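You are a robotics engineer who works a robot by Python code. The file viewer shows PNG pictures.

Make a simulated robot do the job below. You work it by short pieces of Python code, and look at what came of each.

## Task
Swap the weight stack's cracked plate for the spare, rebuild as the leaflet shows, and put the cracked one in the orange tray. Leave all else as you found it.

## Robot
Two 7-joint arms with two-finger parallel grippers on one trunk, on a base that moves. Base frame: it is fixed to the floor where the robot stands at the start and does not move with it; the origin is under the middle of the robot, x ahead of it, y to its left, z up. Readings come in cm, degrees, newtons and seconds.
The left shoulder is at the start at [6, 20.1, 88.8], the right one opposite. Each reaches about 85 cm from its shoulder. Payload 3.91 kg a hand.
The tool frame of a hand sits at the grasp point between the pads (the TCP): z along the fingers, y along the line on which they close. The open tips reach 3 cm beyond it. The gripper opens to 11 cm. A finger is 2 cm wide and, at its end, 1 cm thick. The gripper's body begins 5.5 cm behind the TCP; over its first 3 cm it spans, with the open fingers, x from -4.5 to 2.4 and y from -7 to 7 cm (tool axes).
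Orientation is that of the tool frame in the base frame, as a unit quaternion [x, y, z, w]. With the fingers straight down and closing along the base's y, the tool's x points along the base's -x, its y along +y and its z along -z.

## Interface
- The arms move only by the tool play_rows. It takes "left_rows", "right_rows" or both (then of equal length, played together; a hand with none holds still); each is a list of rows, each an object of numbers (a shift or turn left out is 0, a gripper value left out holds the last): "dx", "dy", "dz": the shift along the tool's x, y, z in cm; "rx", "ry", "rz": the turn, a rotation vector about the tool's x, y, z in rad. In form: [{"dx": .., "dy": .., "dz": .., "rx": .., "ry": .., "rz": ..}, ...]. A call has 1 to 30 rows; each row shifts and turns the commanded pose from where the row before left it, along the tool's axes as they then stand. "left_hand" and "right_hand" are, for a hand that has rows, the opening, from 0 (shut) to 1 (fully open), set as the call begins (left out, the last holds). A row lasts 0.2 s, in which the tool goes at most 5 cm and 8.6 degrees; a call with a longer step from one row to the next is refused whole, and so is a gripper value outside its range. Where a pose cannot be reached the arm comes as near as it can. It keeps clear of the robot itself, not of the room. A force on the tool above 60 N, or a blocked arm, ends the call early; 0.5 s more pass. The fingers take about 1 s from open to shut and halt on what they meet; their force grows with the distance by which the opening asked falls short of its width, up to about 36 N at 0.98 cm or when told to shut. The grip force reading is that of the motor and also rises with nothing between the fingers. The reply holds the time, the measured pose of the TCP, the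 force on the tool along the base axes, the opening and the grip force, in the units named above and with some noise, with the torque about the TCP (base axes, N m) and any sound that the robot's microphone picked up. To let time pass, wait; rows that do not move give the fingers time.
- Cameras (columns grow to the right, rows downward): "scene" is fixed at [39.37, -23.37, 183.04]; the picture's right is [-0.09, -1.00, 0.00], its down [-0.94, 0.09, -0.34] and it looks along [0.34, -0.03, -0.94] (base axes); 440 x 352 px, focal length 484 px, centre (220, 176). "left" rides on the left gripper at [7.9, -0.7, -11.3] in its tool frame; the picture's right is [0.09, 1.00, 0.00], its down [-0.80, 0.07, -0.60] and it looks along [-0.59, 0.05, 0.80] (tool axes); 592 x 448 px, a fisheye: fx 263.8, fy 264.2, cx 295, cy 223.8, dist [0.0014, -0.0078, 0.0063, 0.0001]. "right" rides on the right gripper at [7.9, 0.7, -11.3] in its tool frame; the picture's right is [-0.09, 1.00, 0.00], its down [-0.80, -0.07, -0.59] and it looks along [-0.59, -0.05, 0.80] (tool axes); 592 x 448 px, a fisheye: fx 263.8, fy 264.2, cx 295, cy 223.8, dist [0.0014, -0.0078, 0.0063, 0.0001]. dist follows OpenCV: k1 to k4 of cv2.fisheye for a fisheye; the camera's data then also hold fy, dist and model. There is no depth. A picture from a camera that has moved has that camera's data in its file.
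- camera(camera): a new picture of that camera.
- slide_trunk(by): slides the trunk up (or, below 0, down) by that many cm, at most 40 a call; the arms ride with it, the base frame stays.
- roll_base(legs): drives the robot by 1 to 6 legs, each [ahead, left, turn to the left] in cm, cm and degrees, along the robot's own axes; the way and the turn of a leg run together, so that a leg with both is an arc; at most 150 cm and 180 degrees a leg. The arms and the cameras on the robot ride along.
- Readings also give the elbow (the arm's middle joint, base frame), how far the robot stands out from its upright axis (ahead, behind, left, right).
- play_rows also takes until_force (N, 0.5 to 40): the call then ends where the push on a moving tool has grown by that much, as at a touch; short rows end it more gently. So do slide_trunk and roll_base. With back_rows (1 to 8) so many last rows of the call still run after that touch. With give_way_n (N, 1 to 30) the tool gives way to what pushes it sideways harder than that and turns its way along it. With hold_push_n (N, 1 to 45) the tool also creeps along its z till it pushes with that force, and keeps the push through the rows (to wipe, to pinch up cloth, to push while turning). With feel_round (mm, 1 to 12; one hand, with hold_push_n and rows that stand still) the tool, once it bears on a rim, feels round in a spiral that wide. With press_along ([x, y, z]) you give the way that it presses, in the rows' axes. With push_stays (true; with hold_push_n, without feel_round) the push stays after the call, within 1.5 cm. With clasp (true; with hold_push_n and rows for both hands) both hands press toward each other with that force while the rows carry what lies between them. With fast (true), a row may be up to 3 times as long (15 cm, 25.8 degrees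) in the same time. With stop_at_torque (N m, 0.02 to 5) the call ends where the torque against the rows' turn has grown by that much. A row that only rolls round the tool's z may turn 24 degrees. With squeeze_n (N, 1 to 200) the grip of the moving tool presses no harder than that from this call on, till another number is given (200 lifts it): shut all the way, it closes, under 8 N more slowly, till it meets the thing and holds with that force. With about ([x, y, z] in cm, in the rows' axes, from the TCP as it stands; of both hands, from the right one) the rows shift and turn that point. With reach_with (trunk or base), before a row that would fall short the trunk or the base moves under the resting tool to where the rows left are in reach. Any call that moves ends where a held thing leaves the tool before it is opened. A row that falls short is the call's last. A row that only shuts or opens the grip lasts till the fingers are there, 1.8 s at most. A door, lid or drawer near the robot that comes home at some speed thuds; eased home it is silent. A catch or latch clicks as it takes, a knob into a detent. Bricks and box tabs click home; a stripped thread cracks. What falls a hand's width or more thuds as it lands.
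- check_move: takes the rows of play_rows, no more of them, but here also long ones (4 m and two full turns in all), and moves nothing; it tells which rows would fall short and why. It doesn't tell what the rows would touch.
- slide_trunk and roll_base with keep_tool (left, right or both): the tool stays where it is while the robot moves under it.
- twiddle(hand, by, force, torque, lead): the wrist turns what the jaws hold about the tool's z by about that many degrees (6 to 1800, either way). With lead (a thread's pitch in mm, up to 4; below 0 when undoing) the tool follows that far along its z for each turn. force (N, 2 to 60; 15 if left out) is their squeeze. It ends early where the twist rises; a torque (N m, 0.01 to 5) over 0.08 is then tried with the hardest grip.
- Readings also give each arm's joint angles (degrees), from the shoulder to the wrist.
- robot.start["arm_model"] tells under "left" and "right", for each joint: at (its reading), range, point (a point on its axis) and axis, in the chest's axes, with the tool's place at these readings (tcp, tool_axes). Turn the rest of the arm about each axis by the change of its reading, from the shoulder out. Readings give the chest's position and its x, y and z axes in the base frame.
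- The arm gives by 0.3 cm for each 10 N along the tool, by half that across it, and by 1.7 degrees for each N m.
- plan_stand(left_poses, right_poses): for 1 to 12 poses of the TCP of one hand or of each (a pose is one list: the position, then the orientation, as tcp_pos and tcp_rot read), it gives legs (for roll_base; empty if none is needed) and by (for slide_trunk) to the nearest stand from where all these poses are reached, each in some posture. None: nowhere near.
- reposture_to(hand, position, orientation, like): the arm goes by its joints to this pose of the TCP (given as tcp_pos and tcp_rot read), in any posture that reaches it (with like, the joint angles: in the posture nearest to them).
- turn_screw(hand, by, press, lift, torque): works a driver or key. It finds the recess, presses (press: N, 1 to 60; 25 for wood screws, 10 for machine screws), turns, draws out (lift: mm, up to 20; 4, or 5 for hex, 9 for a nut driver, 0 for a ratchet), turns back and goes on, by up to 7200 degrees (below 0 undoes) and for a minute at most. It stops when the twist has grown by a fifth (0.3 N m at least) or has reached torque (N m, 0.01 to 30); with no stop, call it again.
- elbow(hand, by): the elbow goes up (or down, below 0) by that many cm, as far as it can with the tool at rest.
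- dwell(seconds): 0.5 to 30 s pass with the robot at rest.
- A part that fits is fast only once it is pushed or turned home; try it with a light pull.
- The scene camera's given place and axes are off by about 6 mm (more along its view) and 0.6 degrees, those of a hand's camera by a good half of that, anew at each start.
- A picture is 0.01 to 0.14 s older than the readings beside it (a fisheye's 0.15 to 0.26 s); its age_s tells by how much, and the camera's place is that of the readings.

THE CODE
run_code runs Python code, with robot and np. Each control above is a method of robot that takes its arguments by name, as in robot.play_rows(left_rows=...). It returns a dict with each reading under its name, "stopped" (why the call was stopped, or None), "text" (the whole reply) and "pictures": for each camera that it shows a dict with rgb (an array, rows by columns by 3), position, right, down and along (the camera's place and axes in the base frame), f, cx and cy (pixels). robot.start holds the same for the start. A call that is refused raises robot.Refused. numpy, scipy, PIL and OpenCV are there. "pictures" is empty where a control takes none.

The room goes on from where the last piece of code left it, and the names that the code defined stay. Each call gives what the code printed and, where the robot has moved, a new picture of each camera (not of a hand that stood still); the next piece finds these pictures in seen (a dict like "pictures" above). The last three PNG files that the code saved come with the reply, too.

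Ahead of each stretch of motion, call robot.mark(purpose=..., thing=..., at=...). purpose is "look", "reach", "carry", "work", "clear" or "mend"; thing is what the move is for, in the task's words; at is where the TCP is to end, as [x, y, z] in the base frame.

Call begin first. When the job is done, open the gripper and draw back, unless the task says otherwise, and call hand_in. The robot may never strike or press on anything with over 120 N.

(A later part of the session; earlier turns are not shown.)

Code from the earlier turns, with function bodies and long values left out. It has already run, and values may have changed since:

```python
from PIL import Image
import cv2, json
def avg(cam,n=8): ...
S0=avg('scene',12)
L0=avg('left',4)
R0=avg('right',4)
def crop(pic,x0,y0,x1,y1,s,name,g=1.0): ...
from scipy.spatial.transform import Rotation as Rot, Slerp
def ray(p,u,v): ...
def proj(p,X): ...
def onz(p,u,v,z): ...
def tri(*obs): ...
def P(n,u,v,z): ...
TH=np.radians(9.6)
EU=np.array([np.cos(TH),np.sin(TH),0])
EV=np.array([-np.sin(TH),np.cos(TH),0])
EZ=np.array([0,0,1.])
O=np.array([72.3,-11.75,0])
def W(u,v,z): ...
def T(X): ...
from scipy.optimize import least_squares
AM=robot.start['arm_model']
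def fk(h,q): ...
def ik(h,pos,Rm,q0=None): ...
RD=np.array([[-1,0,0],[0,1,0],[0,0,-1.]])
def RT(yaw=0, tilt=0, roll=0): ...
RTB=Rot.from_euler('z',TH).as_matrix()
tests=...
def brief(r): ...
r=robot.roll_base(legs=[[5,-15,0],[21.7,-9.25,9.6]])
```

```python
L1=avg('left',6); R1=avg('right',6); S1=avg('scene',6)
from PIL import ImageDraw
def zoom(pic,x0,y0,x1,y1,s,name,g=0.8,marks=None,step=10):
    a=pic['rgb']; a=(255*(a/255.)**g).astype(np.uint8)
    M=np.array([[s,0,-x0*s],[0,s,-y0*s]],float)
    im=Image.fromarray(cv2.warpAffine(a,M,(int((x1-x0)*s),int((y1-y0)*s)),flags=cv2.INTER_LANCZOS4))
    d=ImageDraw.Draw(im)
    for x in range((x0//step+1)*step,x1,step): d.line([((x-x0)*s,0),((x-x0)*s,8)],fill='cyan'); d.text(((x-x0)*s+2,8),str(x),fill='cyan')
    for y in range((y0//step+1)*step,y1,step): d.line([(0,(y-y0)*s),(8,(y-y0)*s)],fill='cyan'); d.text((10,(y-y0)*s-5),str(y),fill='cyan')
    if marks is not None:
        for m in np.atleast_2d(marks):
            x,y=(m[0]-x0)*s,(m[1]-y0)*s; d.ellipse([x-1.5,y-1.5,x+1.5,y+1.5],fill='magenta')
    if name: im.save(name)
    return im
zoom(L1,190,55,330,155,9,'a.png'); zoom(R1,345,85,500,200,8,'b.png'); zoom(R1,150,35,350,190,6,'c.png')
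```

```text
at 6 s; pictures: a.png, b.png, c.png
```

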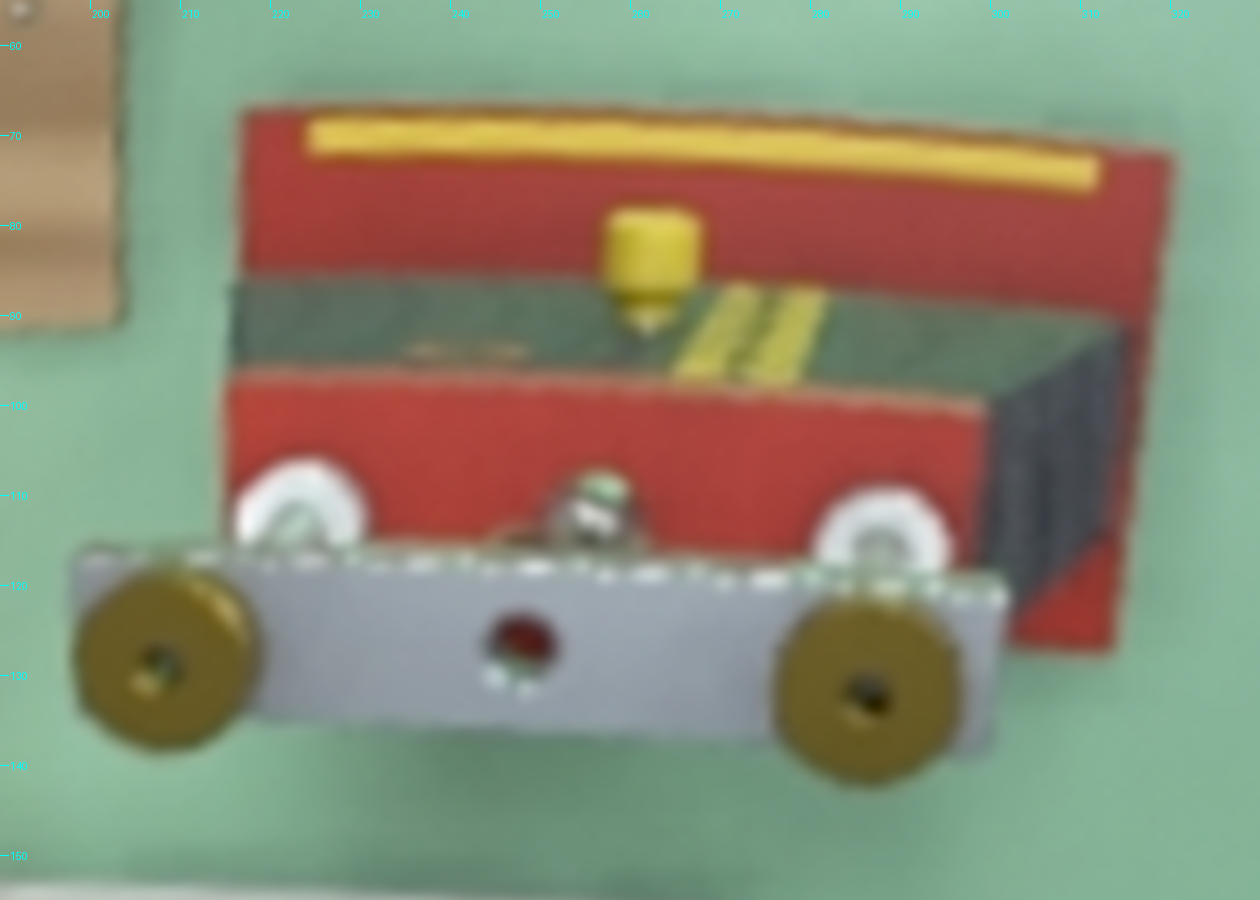

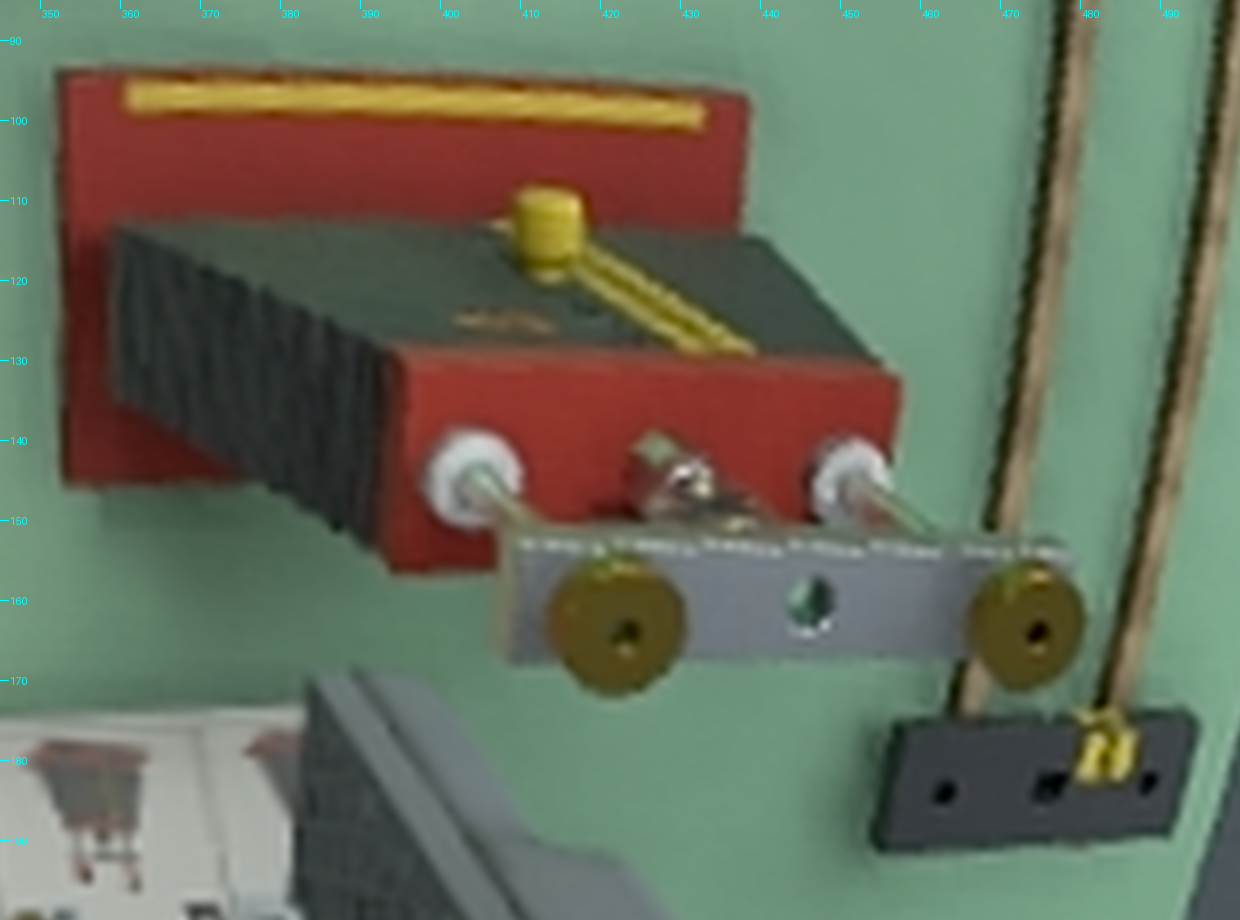

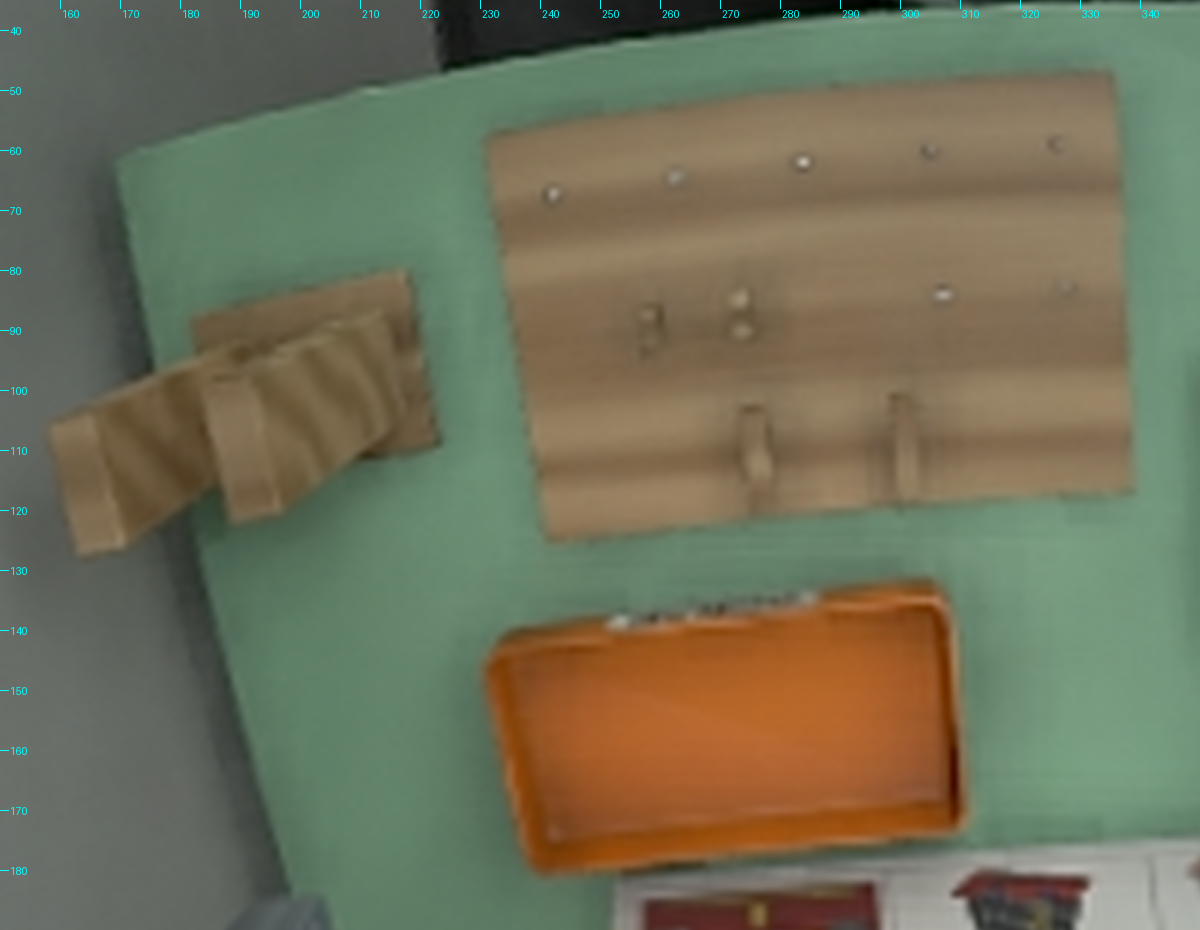

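```python
def sb(x,y): return (S0,85+(x-4)/8,130+(y-4)/8)
def la(x,y): return (L1,190+x/9,55+y/9)
def rb(x,y): return (R1,345+x/8,85+y/8)
def rc(x,y): return (R1,150+x/6,35+y/6)
def sc(x,y): return (S0,210+(x-2.5)/5,95+(y-2.5)/5)
def TT(n,*o):
    X,e=tri(*o); s=''
    if len(o)>2: s=' hands only '+str(T(tri(*o[1:])[0]))
    print(n,T(X),e,s); return T(X)
TT('nutR',sb(655,145),la(160,667),rb(624,634))
TT('nutL',sb(168,266),la(866,696),rb(1035,632))
TT('barhole',sb(423,233),la(522,645),rb(811,604))
TT('barBR',sb(728,98),la(72,712),rb(511,664))
TT('barFR',sb(762,218),la(72,560),rb(515,540))
TT('barFL',sb(110,372),la(1008,595),rb(1074,552))
TT('headFL',sb(208,538),la(988,408),rb(902,378))
TT('headFR',sb(787,398),la(226,380),rb(405,362))
TT('bushR',sb(688,297),la(300,524),rb(473,479))
TT('bushL',sb(246,410),la(882,550),rb(852,479))
TT('knob',sb(553,625),la(654,248),rb(549,228))
TT('crack',sb(638,481),la(468,351),rb(505,321))
TT('baseFL',sb(207,922),la(1174,153),rb(750,95))
TT('baseFR',sb(1024,708),la(245,108),rb(57,72))
TT('p10FL',sb(180,742),la(1122,320),rb(762,238))
TT('p10FR',sb(950,540),la(232,284),rb(120,224))
for n,s,r_ in [('peg1',(198,768),(1056,144)),('peg2',(306,738),(930,151)),('peg3',(410,710),(803,162)),('peg6',(161,642),(1067,287)),('peg7',(265,613),(943,294)),('crA',(432,565),(740,314)),('crB',(508,545),(648,330)),('restA',(266,470),(905,455)),('restB',(390,443),(757,462)),('postA',(850,365),(240,448)),('postB',(988,328),(88,488)),('trayFL',(205,358),(945,590)),('trayBR',(528,52),(535,872))]:
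    TT(n,sc(*s),rc(*r_))
zoom(L1,330,20,450,200,6,'a.png'); zoom(L1,30,10,220,160,6,'b.png'); zoom(S1,0,125,80,200,10,'c.png',0.6)
```

```text
nutR [  0.32  -6.42 105.01] [0.83 0.53 0.41]  hands only [  0.21  -6.9  105.14]
nutL [  0.34   4.55 104.83] [0.7  0.56 0.22]  hands only [  0.14   4.01 105.22]
barhole [  0.28  -0.93 103.45] [0.78 0.57 0.34]  hands only [  0.13  -1.43 103.72]
barBR [  1.52  -8.34 103.78] [0.94 0.58 0.5 ]  hands only [  1.41  -8.88 103.87]
barFR [ -1.1   -8.38 103.23] [0.89 0.53 0.45]  hands only [ -1.14  -8.9  103.38]
barFL [ -1.02   6.56 103.15] [0.62 0.52 0.21]  hands only [ -1.2    6.03 103.58]
headFL [-2.53  6.26 95.07] [0.76 0.61 0.28]  hands only [-2.74  5.7  95.52]
headFR [-2.57 -8.08 95.16] [0.94 0.56 0.49]  hands only [-2.66 -8.6  95.31]
bushR [ 0.17 -6.39 96.03] [0.97 0.61 0.49]  hands only [ 0.02 -6.93 96.19]
bushL [ 0.14  4.61 95.86] [0.82 0.62 0.26]  hands only [-0.1   4.01 96.34]
knob [-4.26 -0.9  87.23] [0.94 0.66 0.47]  hands only [-4.42 -1.45 87.56]
crack [-2.61 -4.02 91.73] [0.95 0.6  0.44]  hands only [-2.76 -4.56 91.93]
baseFL [-6.9  10.93 77.04] [0.83 0.66 0.29]  hands only [-7.06 10.23 77.83]
baseFR [ -6.88 -12.81  77.18] [1.17 0.62 0.7 ]  hands only [ -6.97 -13.43  77.09]
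p10FL [-2.69  9.98 80.39] [1.   0.8  0.34]  hands only [-2.94  9.13 81.37]
p10FR [ -2.75 -11.86  81.25] [1.18 0.62 0.63]  hands only [ -2.83 -12.48  81.28]
peg1 [-15.13 -18.58  72.68] [0.61 0.61] 
peg2 [-15.12 -23.8   72.92] [0.64 0.64] 
peg3 [-15.08 -29.    72.66] [0.72 0.72] 
peg6 [ -8.73 -18.52  71.98] [0.5 0.5] 
peg7 [ -8.62 -23.8   71.63] [0.59 0.59] 
crA [ -8.43 -32.46  71.33] [0.76 0.76] 
crB [ -8.12 -36.67  70.17] [0.77 0.77] 
restA [ -0.99 -26.17  69.34] [0.42 0.42] 
restB [ -0.87 -33.01  67.76] [0.56 0.56] 
postA [ -9.89 -46.01  94.58] [1.03 1.03] 
postB [-10.71 -49.49  98.91] [0.88 0.88] 
trayFL [  5.86 -24.9   68.74] [0.25 0.25] 
trayBR [ 24.89 -51.15  55.36] [0.32 0.32]
at 6 s; pictures: a.png, b.png, c.png
```

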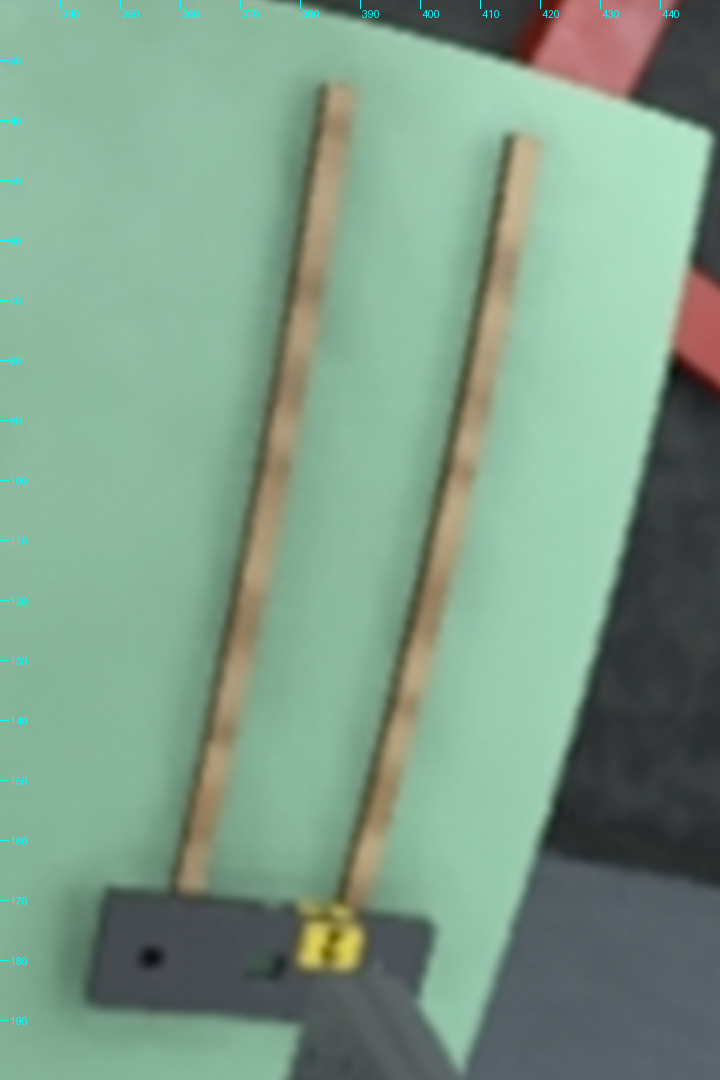

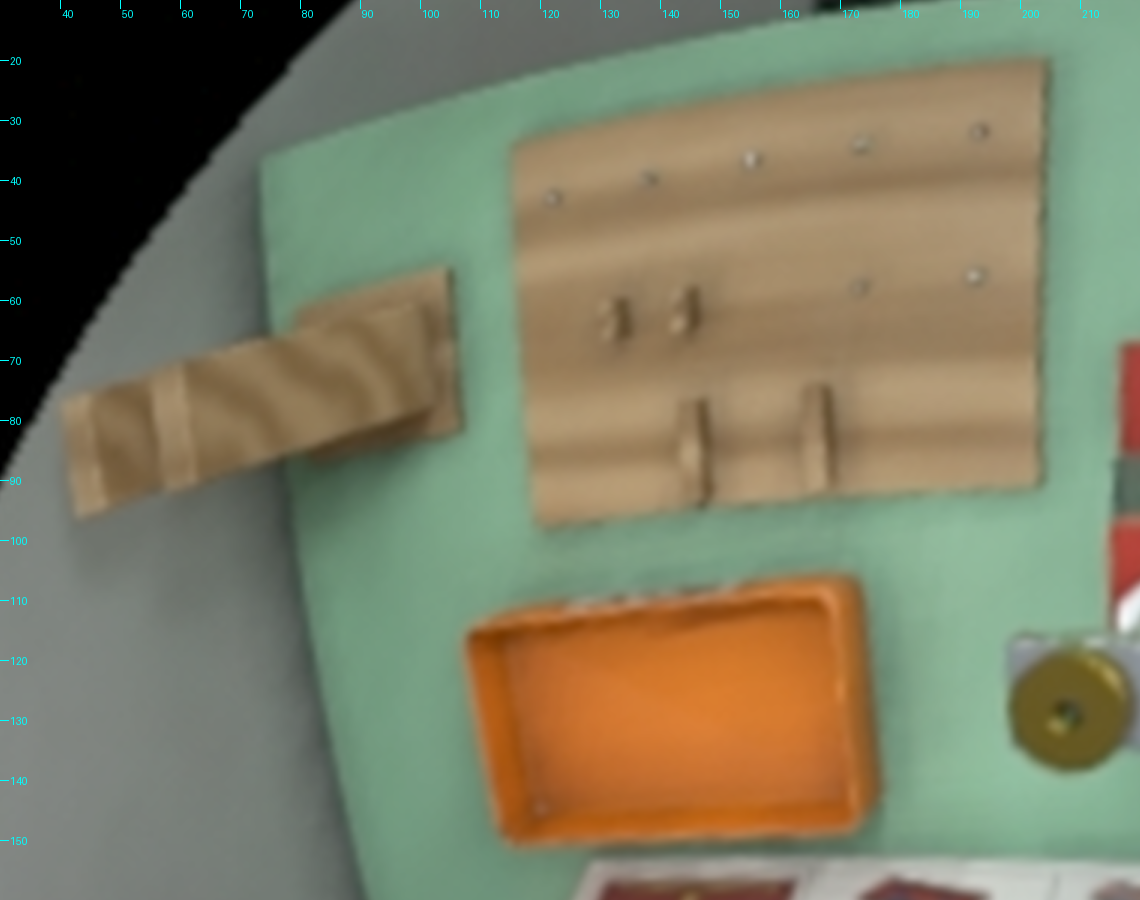

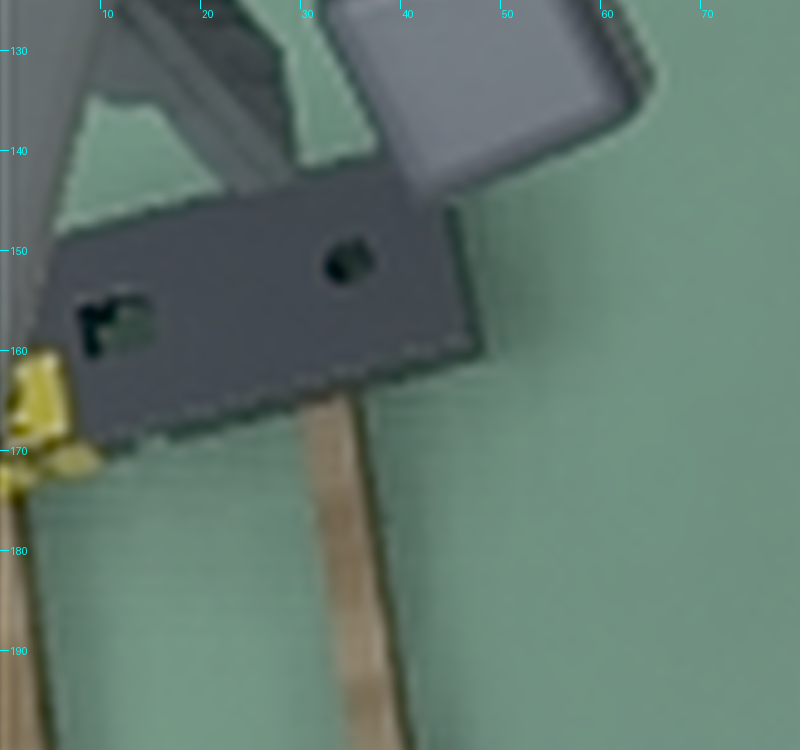

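```python
def lb(x,y): return (L1,30+x/6,10+y/6)
def lc(x,y): return (L1,330+x/6,20+y/6)
for n,l_,r_ in [('peg1',(979,131),(1056,144)),('peg2',(861,143),(930,151)),('peg3',(751,160),(803,162)),('peg6',(974,276),(1067,287)),('peg7',(860,286),(943,294)),('crA',(684,309),(740,314)),('crB',(612,320),(648,330)),('restA',(815,436),(905,455)),('restB',(692,450),(757,462)),('postA',(174,428),(240,448)),('postB',(82,456),(88,488)),('trayFL',(845,580),(945,590)),('trayBR',(508,840),(535,872)),('trayFR',(470,632),(490,655)),('trayBL',(865,828),(960,826)),('brdFL',(1048,58),(1113,72)),('brdBL',(1040,486),(1134,491)),('brdBR',(535,526),(547,541)),('tabFR',(260,156),(116,163))]:
    TT(n,lb(*l_),rc(*r_))
TT('spareH',lc(151,957),rb(945,793)); TT('spareC',lc(264,964),rb(1050,787)); TT('spareFR',lc(108,887),rb(902,727)); TT('spareBR',lc(89,1001),rb(885,850)); TT('spareFL',lc(434,920),rb(1198,722))
zoom(S0,195,35,300,125,12,'a.png',1.0)
```

```text
peg1 [-15.96 -19.41  77.46] [0.25 0.25] 
peg2 [-15.96 -24.33  77.67] [0.27 0.27] 
peg3 [-15.92 -29.25  77.71] [0.24 0.24] 
peg6 [-10.02 -19.37  77.75] [0.23 0.23] 
peg7 [-10.02 -24.29  77.73] [0.23 0.23] 
crA [ -9.98 -32.32  78.09] [0.23 0.23] 
crB [ -9.89 -36.    78.09] [0.34 0.34] 
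restA [ -3.73 -26.29  78.3 ] [0.45 0.45] 
restB [ -3.78 -32.33  78.01] [0.29 0.29] 
postA [ -9.86 -47.78  92.93] [0.14 0.14] 
postB [ -9.82 -53.42  93.33] [0.21 0.21] 
trayFL [  2.32 -25.14  78.46] [0.32 0.32] 
trayBR [ 13.25 -44.42  79.42] [0.33 0.33] 
trayFR [  2.87 -44.44  79.5 ] [0.21 0.21] 
trayBL [ 13.4  -25.23  78.42] [0.28 0.28] 
brdFL [-18.86 -16.92  76.88] [0.22 0.22] 
brdBL [ -1.12 -16.89  76.98] [0.28 0.28] 
brdBR [ -1.21 -41.69  77.1 ] [0.24 0.24] 
tabFR [-21.65 -57.46  77.08] [0.48 0.48] 
spareH [18.68 22.48 79.44] [0.31 0.31] 
spareC [18.2  27.46 79.93] [0.34 0.34] 
spareFR [16.03 20.13 78.75] [0.41 0.41] 
spareBR [21.12 20.15 79.46] [0.32 0.32] 
spareFL [15.18 34.83 79.9 ] [0.48 0.48]
at 6 s; pictures: a.png
```

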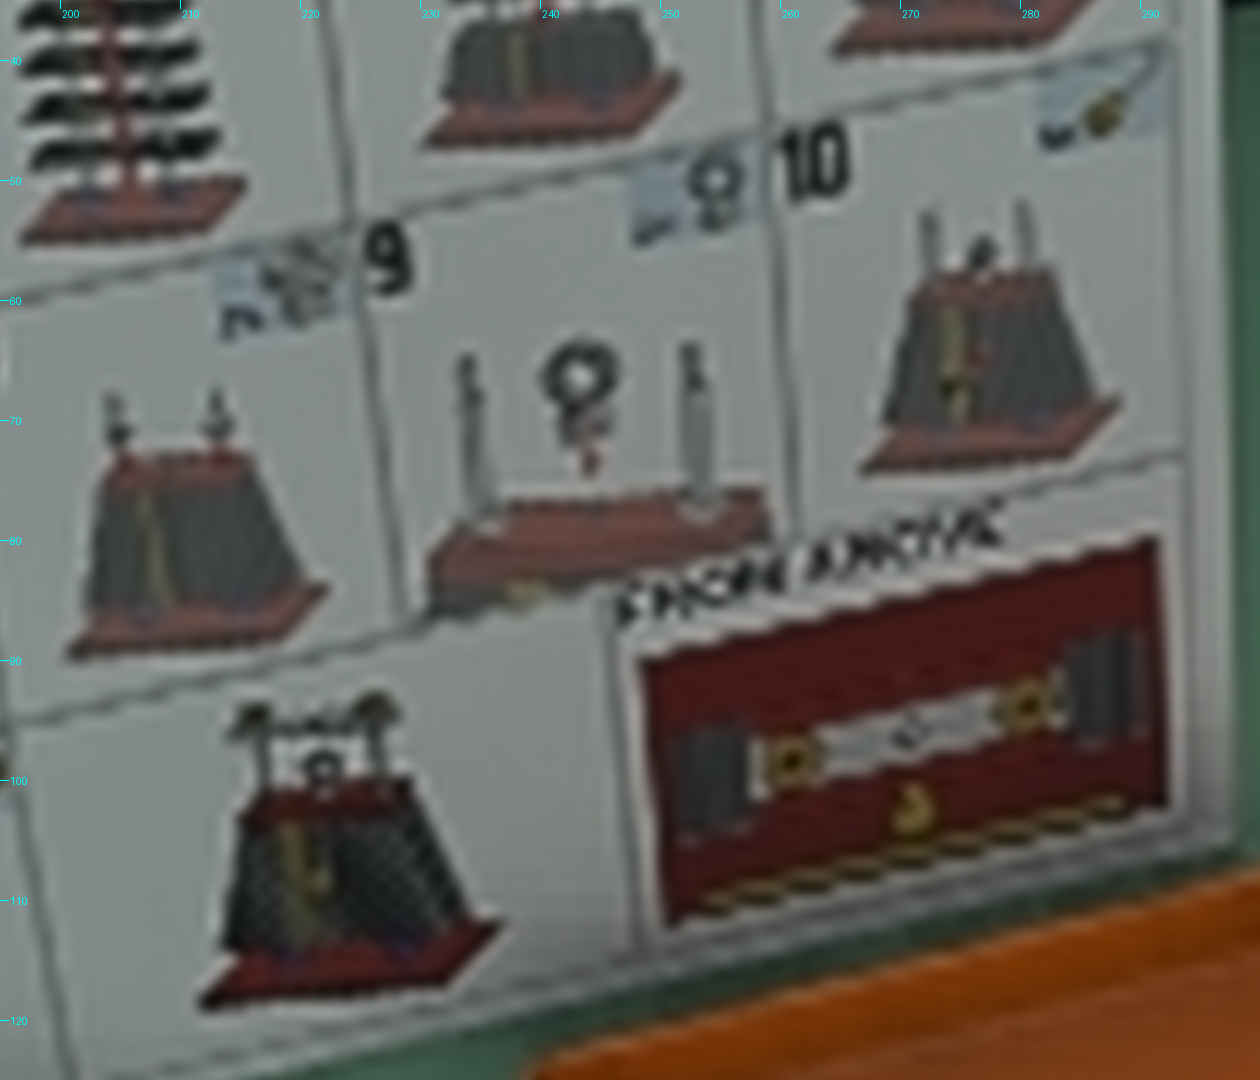

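```python
LAST={'r':r}; CMD={}; PICS=[]
def meas(h,r=None):
    r=r or LAST['r']; return T(r[h+'_tcp_pos']), RTB.T@Rot.from_quat(r[h+'_tcp_rot']).as_matrix()
def rpy(R):
    # yaw, and lean of the fingers toward +u, +v (deg)
    return np.array([np.degrees(np.arctan2(-R[0,1],R[1,1])),np.degrees(np.arcsin(R[0,2])),np.degrees(np.arcsin(R[1,2]))])
for h in ('left','right'): CMD[h]=meas(h)
def dense(start,wps,v=4.2,w=7.5,rad=4.0,acc=1.3):
    # wps: (pos,R[,v[,rad]]) ; returns times (rows), positions, rotations
    P=[np.array(start[0],float)];Q=[Rot.from_matrix(start[1])];V=[];RA=[]
    for x in wps:
        P.append(np.array(x[0],float)); Q.append(Q[-1] if x[1] is None else Rot.from_matrix(x[1])); V.append(x[2] if len(x)>2 and x[2] else v); RA.append(x[3] if len(x)>3 else rad)
    n=len(V); L=np.array([max(np.linalg.norm(P[i+1]-P[i]),np.degrees((Q[i+1]*Q[i].inv()).magnitude())*0.3,1e-4) for i in range(n)]); S=np.r_[0,np.cumsum(L)]
    s=np.linspace(0,S[-1],1200); P=np.array(P)
    pos=np.stack([np.interp(s,S,P[:,k]) for k in range(3)],1)
    qq=np.array([q.as_quat() for q in Q])
    for i in range(1,n+1):
        if qq[i]@qq[i-1]<0: qq[i]*=-1
    sl=Slerp(S,Rot.from_quat(qq)); q=sl(np.clip(s,0,S[-1])).as_quat()
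    for i in range(len(q)):
        if q[i]@(q[i-1] if i else qq[0])<0:q[i]*=-1
    X=np.c_[pos,q]; X0=X.copy(); at=lambda t:np.array([np.interp(t,s,X0[:,k]) for k in range(7)])
    for i in range(1,n):
        rr=min(RA[i-1],L[i-1]*(0.5 if i>1 else 0.9),L[i]*(0.5 if i<n-1 else 0.9))
        if rr<=1e-3: continue
        m=(s>S[i]-rr)&(s<S[i]+rr); t=((s[m]-S[i]+rr)/(2*rr))[:,None]
        X[m]=(1-t)**2*at(S[i]-rr)+2*t*(1-t)*at(S[i])+t**2*at(S[i]+rr)
    pos=X[:,:3]; R=Rot.from_quat(X[:,3:])
    dp=np.linalg.norm(np.diff(pos,axis=0),axis=1); da=np.degrees((R[1:]*R[:-1].inv()).magnitude())
    ds=np.maximum(np.maximum(dp,da*4.2/w),1e-7); seg=np.clip(np.searchsorted(S,s[1:])-1,0,n-1)
    vm=np.minimum(np.array(V)[seg]*ds/np.maximum(dp,1e-9),4.2); vv=np.r_[0,vm[:-1],0]
    for i in range(1,len(vv)): vv[i]=min(vv[i],np.sqrt(vv[i-1]**2+2*acc*ds[i-1]))
    for i in range(len(vv)-2,-1,-1): vv[i]=min(vv[i],np.sqrt(vv[i+1]**2+2*acc*ds[i]))
    t=np.r_[0,np.cumsum(2*ds/(vv[1:]+vv[:-1]))]
    return t,pos,R
def sample(d,N,lead=0,tail=0):
    t,pos,R=d; tt=np.r_[np.zeros(lead),np.linspace(0,t[-1],N+1),np.full(tail,t[-1])]
    return np.stack([np.interp(tt,t,pos[:,k]) for k in range(3)],1),Slerp(t,R)(np.clip(tt,0,t[-1])).as_matrix()
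def torows(ps,Rs):
    rows=[]
    for i in range(1,len(ps)):
        d=Rs[i-1].T@(ps[i]-ps[i-1]); a=Rot.from_matrix(Rs[i-1].T@Rs[i]).as_rotvec()
        rows.append(dict(zip(('dx','dy','dz','rx','ry','rz'),[round(float(x),5) for x in np.r_[d,a]])))
    return rows
def plan(left=None,right=None,start=None,lead={},tail=0,**k):
    D={h:dense((start or CMD)[h],w,**k) for h,w in (('left',left),('right',right)) if w}
    N=max(int(np.ceil(d[0][-1]))+lead.get(h,0) for h,d in D.items())
    return {h:sample(d,N-lead.get(h,0),lead.get(h,0),tail) for h,d in D.items()}
def show(r=None,hands=('left','right')):
    r=r or LAST['r']; print('t',r['time'],'stopped:',r['stopped'],*[f'{k}: {r[k]}' for k in r if 'sound' in k or 'hear' in k])
    for h in hands:
        p,R=meas(h,r); print(' ',h,'T',p,'ang',rpy(R),'dcmd',p-CMD[h][0],'F',np.array(r[h+'_contact_force'])@RTB,'M',np.array(r[h+'_wrist_torque'])@RTB,'w',r[h+'_width'],'g',r[h+'_gripper_force'],'q',np.round(r[h+'_joint angles']),'el',T(r[h+'_elbow']).round(0))
def extra(r):
    for l in r['text'].split('\n'):
        if not l.startswith(('time','left_','right_','trunk travel','robot x','stands out','chest')): print('   >',l)
def go(left=None,right=None,lg=None,rg=None,lead={},tail=0,v=4.2,w=7.5,rad=4.0,acc=1.3,**kw):
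    pl=plan(left,right,lead=lead,tail=tail,v=v,w=w,rad=rad,acc=acc); rows={h:torows(*x) for h,x in pl.items()}
    N=len(next(iter(rows.values()))); nc=int(np.ceil(N/30)); cuts=np.linspace(0,N,nc+1).round().astype(int)
    for a,b in zip(cuts[:-1],cuts[1:]):
        args={h+'_rows':x[a:b] for h,x in rows.items()}
        if lg is not None and left: args['left_hand']=lg/11
        if rg is not None and right: args['right_hand']=rg/11
        r=robot.play_rows(**args,**kw); LAST['r']=r
        for h in pl: CMD[h]=meas(h) if r['stopped'] else (pl[h][0][b],pl[h][1][b])
        if r['stopped']: break
    print('rows',N); show(r,list(pl)); extra(r); return r
def check(h,wps,start=None):
    cur=CMD[h]; ps=[cur[0]];Rs=[cur[1]]
    for x in wps: ps.append(np.array(x[0],float)); Rs.append(Rs[-1] if x[1] is None else x[1])
    c=robot.check_move(**{h+'_rows':torows(ps,Rs)}); print(c['text'])
def mark(p,t,at): robot.mark(purpose=p,thing=t,at=[round(float(x),1) for x in W(*at)])
def snap(cam,n=4):
    q=avg(cam,n); q['cam']=cam
    if cam!='scene': q['tcp']=meas(cam); q['w']=LAST['r'][cam+'_width']
    PICS.append(q); return q
L1['cam']='left';L1['tcp']=meas('left');R1['cam']='right';R1['tcp']=meas('right')
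RP=RT(0,35)
check('left',[((-10,0,110),RT(0,22)),((-9.5,-1.4,95.5),RP),((-5.3,-1.4,89.3),RP),((-13,-1.4,89.3),RP),((-14,-14,92),RT(-45,35)),((-10,-27,85),RT(-90,35)),((-10,-27,80),RT(-90,35))])
pl=plan(left=[((-10,0,110),RT(0,22)),((-9.5,-1.4,95.5),RP)]); print(pl['left'][0])
```

```text
every row is in reach
[[ -2.52   5.04 128.64]
 [ -2.74   4.89 128.09]
 [ -3.4    4.45 126.45]
 [ -4.5    3.71 123.72]
 [ -5.94   2.74 120.13]
 [ -7.4    1.75 116.47]
 [ -8.85   0.77 112.81]
 [ -9.74  -0.02 108.93]
 [ -9.82  -0.49 104.91]
 [ -9.69  -0.87 100.94]
 [ -9.58  -1.17  97.92]
 [ -9.52  -1.34  96.1 ]
 [ -9.5   -1.4   95.5 ]]
at 6 s; pictures: scene
```

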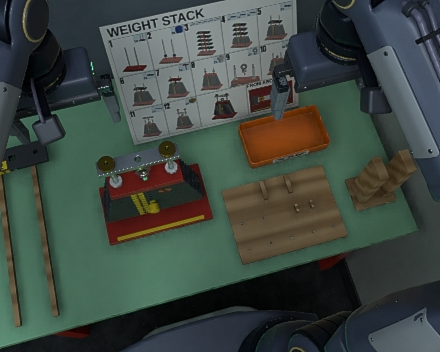

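```python
mark('reach','selector pin',(-5.3,-1.4,89.3))
go(left=[((-10,0,110),RT(0,22)),((-9.5,-1.4,95.5),RP)],lg=5.0)
L2=snap('left'); R2=snap('right')
zoom(L2,170,20,430,270,4,'a.png'); zoom(R2,330,0,592,230,4,'b.png')
```

```text
rows 12
t 9.4 stopped: None
  left T [-9.51 -1.62 95.53] ang [ 0.09 34.78 -0.07] dcmd [-0.01 -0.22  0.03] F [-0.15 -0.89 -0.7 ] M [ 0.02 -0.    0.01] w 5.01 g 0.0 q [-55.  35. -11. 131. -87.  31. 123.] el [-30.  12. 139.]
   > left joints allow a turn about the tool's z of: [290.0, -120.0]
at 9 s; pictures: scene, left, a.png, b.png
```

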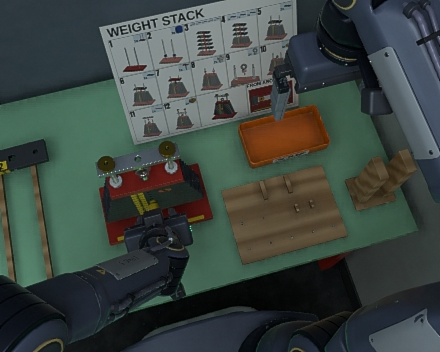

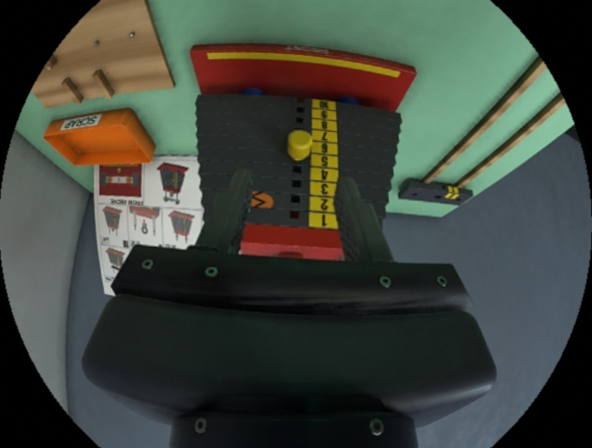

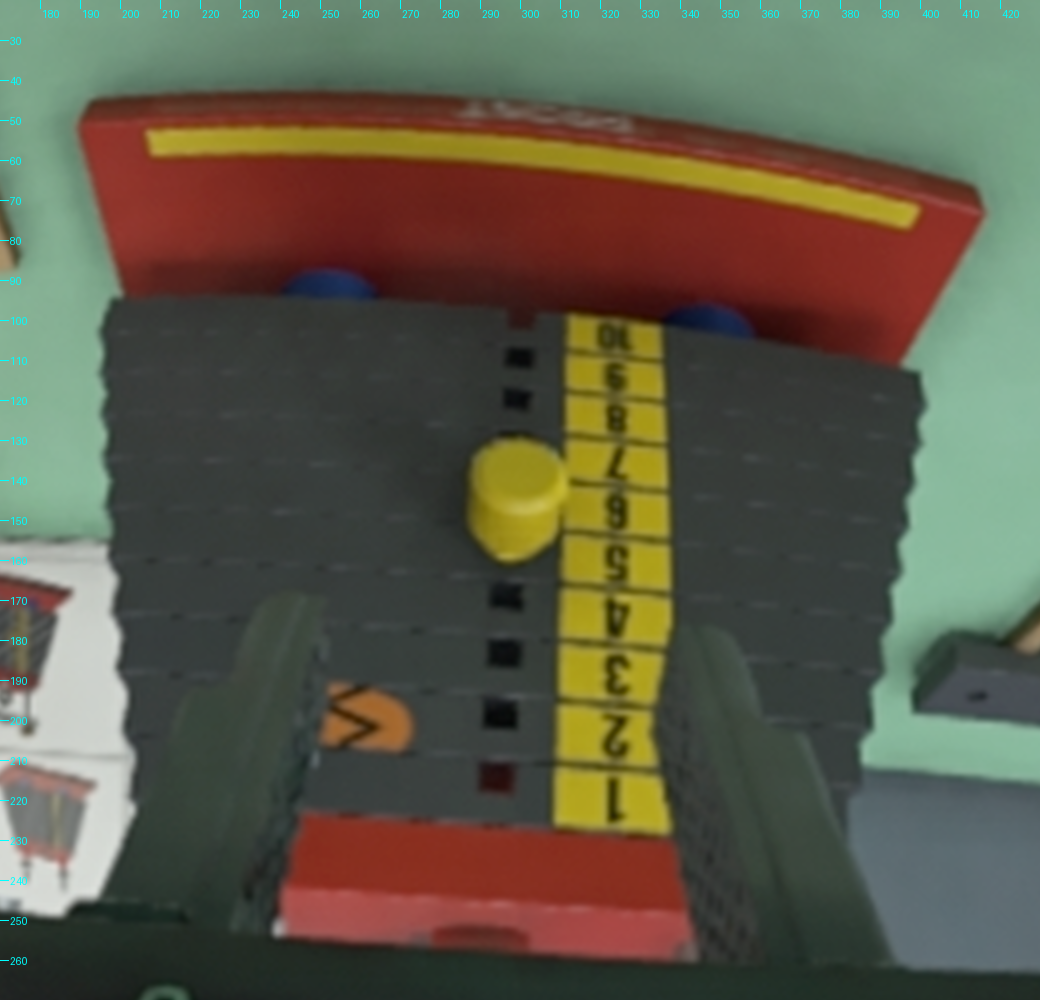

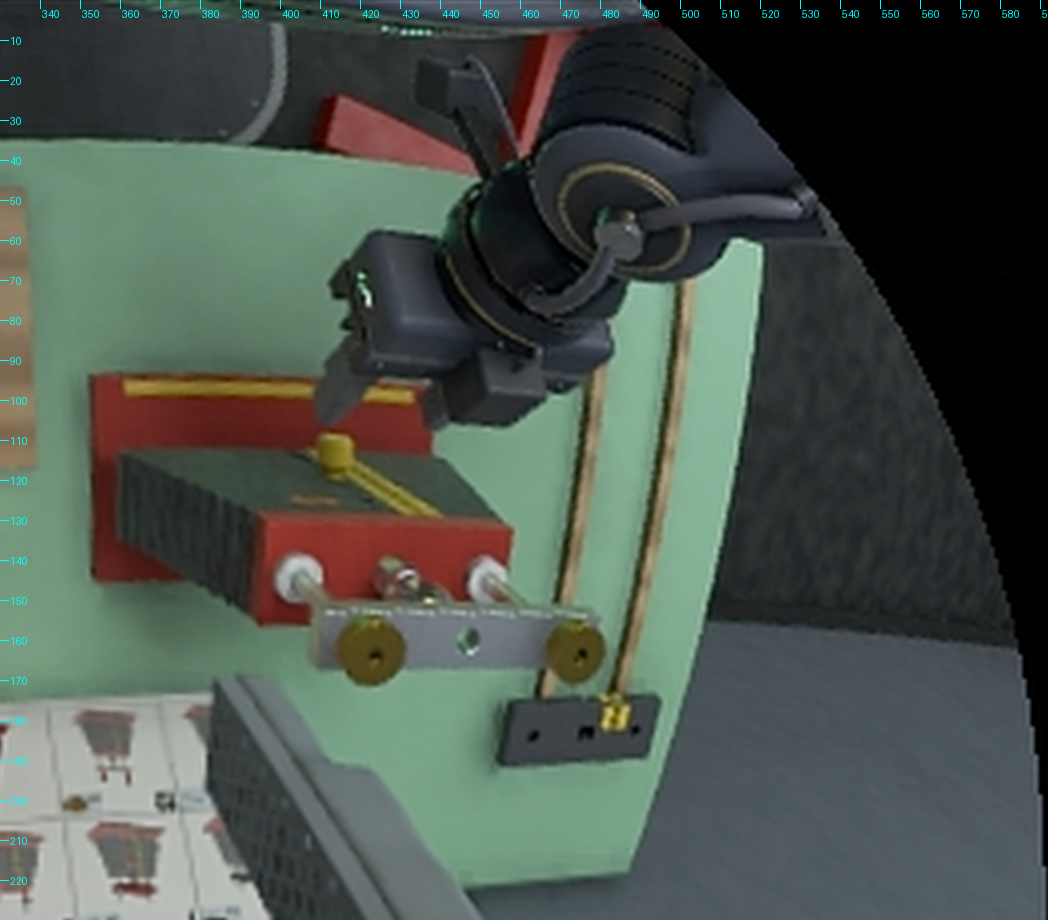

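```python
print(LAST['r']['text'])
def toolpts(p,X):
    pos,R=p['tcp']; return np.array([W(*(pos+R@np.array(x,float))) for x in X])
for p in (L1,L2,R1):
    pos,R=p['tcp']; print(p['cam'],R.T@(T(p['position'])-pos),(R.T@RTB.T@np.array([p['right'],p['down'],p['along']]).T).T.round(4).tolist())
def fing(p,w): return proj(p,toolpts(p,[(x,s*(w/2+t),z) for x in (-1,1) for s in (-1,1) for t in (0,) for z in (3,2,1,0,-1,-2,-3)]))
zoom(L2,200,150,400,280,6,'a.png',0.5,fing(L2,5.0))
zoom(L1,110,150,470,290,3.6,'b.png',0.6,fing(L1,11))
zoom(R1,110,150,490,290,3.4,'c.png',0.6,fing(R1,11))
```

```text
time: 9.4
left_tcp_pos: [63.19, -14.93, 95.53]
left_tcp_rot: [-0.081, 0.951, 0.024, 0.298]
left_contact_force: [0.0, -0.9, -0.7]
left_wrist_torque: [0.02, 0.0, 0.01]
left_width: 5.01
left_gripper_force: 0.0
left_joint angles: [-54.7, 34.7, -10.9, 130.7, -87.4, 31.3, 123.4]
left_elbow: [41.2, -4.91, 139.38]
right_tcp_pos: [67.83, -40.35, 131.44]
right_tcp_rot: [-0.083, 0.997, 0.001, 0.0]
right_contact_force: [-1.1, -0.1, -0.8]
right_wrist_torque: [0.0, 0.0, -0.02]
right_width: 11.0
right_gripper_force: 0.1
right_joint angles: [-4.4, 5.6, 17.4, 67.2, -22.2, 113.5, 14.1]
right_elbow: [41.23, -51.69, 139.6]
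left joints allow a turn about the tool's z of: [290.0, -120.0]
trunk travel left (down, up): [-52.2, 6.8]
robot x, y, heading: [27.16, -22.0, 9.6]
stands out: [41.9, 28.7, 29.7, 38.7]
chest position: [27.1, -22.45, 107.81]
chest axes: [[0.9859, 0.1673, -0.0012], [-0.1673, 0.9859, 0.0006], [0.0013, -0.0004, 1.0]]
left [  7.76  -0.75 -11.15] [[0.0903, 0.9959, 0.0022], [-0.8008, 0.0739, -0.5944], [-0.5921, 0.0519, 0.8042]]
left [  7.93  -0.77 -11.22] [[0.0887, 0.9961, -0.0007], [-0.7998, 0.0707, -0.5962], [-0.5937, 0.0534, 0.8028]]
right [  7.75   0.69 -11.32] [[-0.0866, 0.9962, -0.0004], [-0.8006, -0.0699, -0.5952], [-0.593, -0.0513, 0.8036]]
at 9 s; pictures: a.png, b.png, c.png
```

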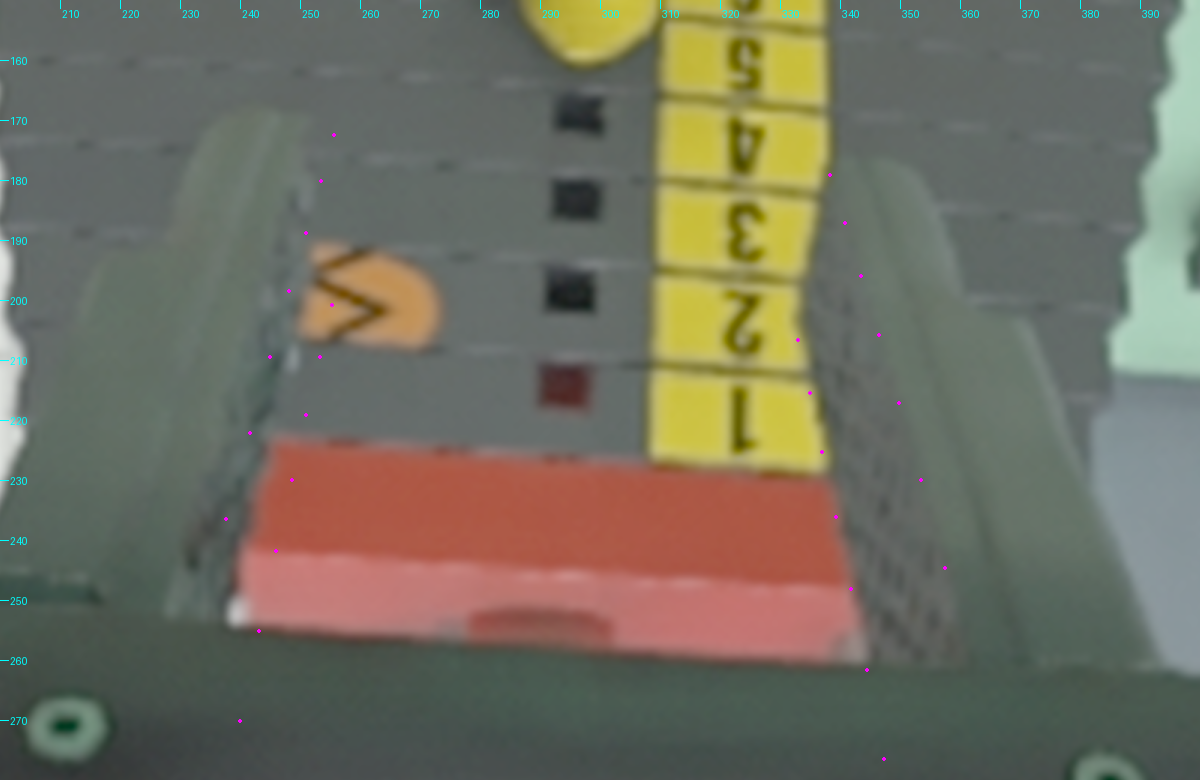

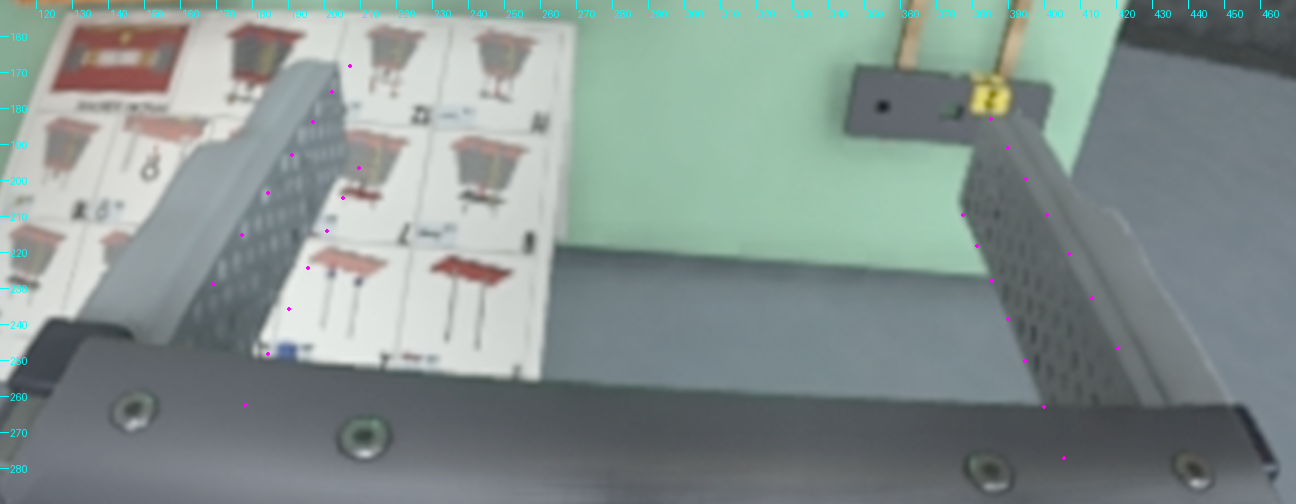

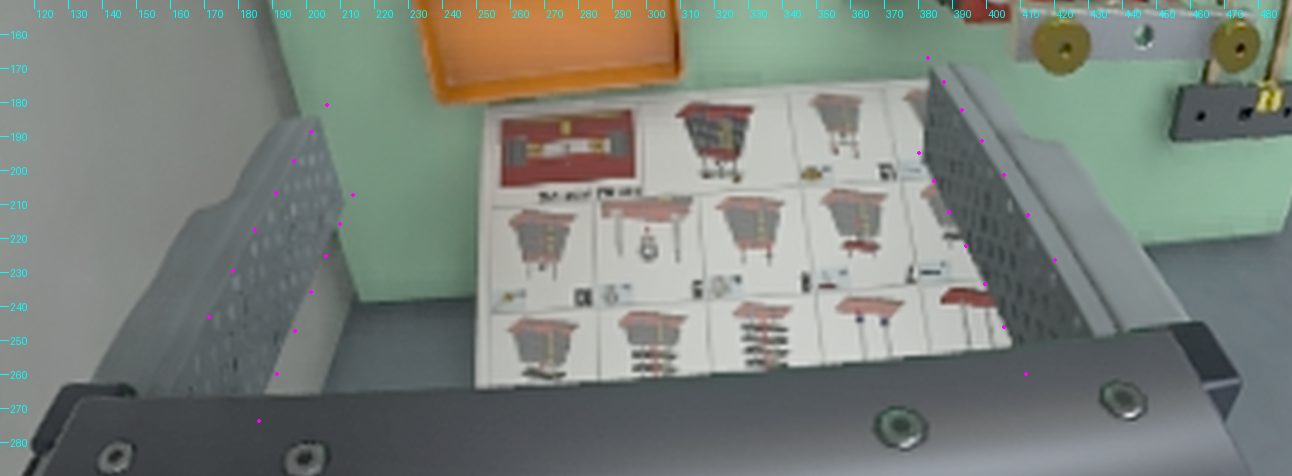

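```python
c=robot.camera(camera='left'); print(c.keys())
def snap(cam,n=8):
    rs=[robot.camera(camera=cam) for i in range(n)]; ps=[x['pictures'][cam] for x in rs]
    q=dict(ps[-1]); q['rgb']=np.clip(np.mean([x['rgb'].astype(float) for x in ps],0)+.5,0,255).astype(np.uint8); q['cam']=cam
    pos=np.array([x['position'] for x in ps]); q['position']=pos.mean(0); q['sd']=pos.std(0)
    M=Rot.from_matrix([np.array([x['right'],x['down'],x['along']]).T for x in ps]).mean().as_matrix()
    q['right'],q['down'],q['along']=M.T
    if cam!='scene' and cam+'_tcp_pos' in rs[0]:
        m=[meas(cam,x) for x in rs]; q['tcp']=(np.mean([x[0] for x in m],0),Rot.from_matrix([x[1] for x in m]).mean().as_matrix()); q['w']=np.mean([x[cam+'_width'] for x in rs])
    PICS.append(q); return q
L2=snap('left',12); R2=snap('right',12)
np.set_printoptions(precision=4)
for p in (L2,R2):
    print(p['sd'],p.get('tcp'))
    pos,R=p['tcp']; print(p['cam'],R.T@(T(p['position'])-pos),(R.T@RTB.T@np.array([p['right'],p['down'],p['along']]).T).T.round(4).tolist())
np.set_printoptions(precision=2)
def tiles(items,name,s=10,h=16,g=0.6,cols=4):
    ims=[]
    for it in items:
        p,x,y=it[:3]; x=int(round(x));y=int(round(y)); ims.append(zoom(p,x-h,y-h,x+h,y+h,s,None,g,it[3] if len(it)>3 else None,step=5))
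    n=len(ims); w=ims[0].size[0]; im=Image.new('RGB',(w*min(cols,n),w*((n+cols-1)//cols)))
    for i,a in enumerate(ims): im.paste(a,(w*(i%cols),w*(i//cols)))
    im.save(name)
tiles([(L1,203,170),(L1,205,194),(L1,384,184),(L1,378,207),(L1,147,264),(L1,211,271),(L1,385,281),(L1,442,281),(L1,201,426),(L1,376,427)],'a.png')
tiles([(R2,203,186),(R2,210,209),(R2,384,172),(R2,382,197),(R2,144,285),(R2,200,286),(R2,375,275),(R2,440,268),(R2,181,429),(R2,349,433)],'b.png')
```

```text
dict_keys(['stopped', 'text', 'taken', 'pictures'])
[0. 0. 0.] None
Traceback (most recent call last):
  File "code14", line 16, in <module>
    pos,R=p['tcp']; print(p['cam'],R.T@(T(p['position'])-pos),(R.T@RTB.T@np.array([p['right'],p['down'],p['along']]).T).T.round(4).tolist())
          ~^^^^^^^
KeyError: 'tcp'
at 9 s; pictures: none, as the robot has not moved
```

```python
np.set_printoptions(precision=4)
print(c['text'],c['taken'])
print(R1['position'],R2['position'],R1['along'],R2['along'])
print(L2['position'],seen.get('left',{}).get('position'),[p['position'] for p in PICS])
np.set_printoptions(precision=2)
def tiles(items,name,s=10,h=16,g=0.6,cols=4):
    ims=[]
    for it in items:
        p,x,y=it[:3]; x=int(round(x));y=int(round(y)); ims.append(zoom(p,x-h,y-h,x+h,y+h,s,None,g,it[3] if len(it)>3 else None,step=5))
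    n=len(ims); w=ims[0].size[0]; im=Image.new('RGB',(w*min(cols,n),w*((n+cols-1)//cols)))
    for i,a in enumerate(ims): im.paste(a,(w*(i%cols),w*(i//cols)))
    im.save(name)
tiles([(L1,203,170),(L1,205,194),(L1,384,184),(L1,378,207),(L1,147,264),(L1,211,271),(L1,385,281),(L1,442,281),(L1,201,426),(L1,376,427)],'a.png')
tiles([(R2,203,186),(R2,210,209),(R2,384,172),(R2,382,197),(R2,144,285),(R2,200,286),(R2,375,275),(R2,440,268),(R2,181,429),(R2,349,433)],'b.png')
```

```text
taken 
[ 60.06 -40.95 142.68] [ 59.9  -40.97 142.84] [ 0.5916  0.0489 -0.8048] [ 0.5927  0.0478 -0.804 ]
[ 50.59 -17.85 100.22] [ 50.59 -17.85 100.22] [array([ 50.59, -17.85, 100.22]), array([ 59.9 , -40.97, 142.84]), array([ 50.59, -17.85, 100.22]), array([ 59.9 , -40.97, 142.84])]
at 9 s; pictures: a.png, b.png
```

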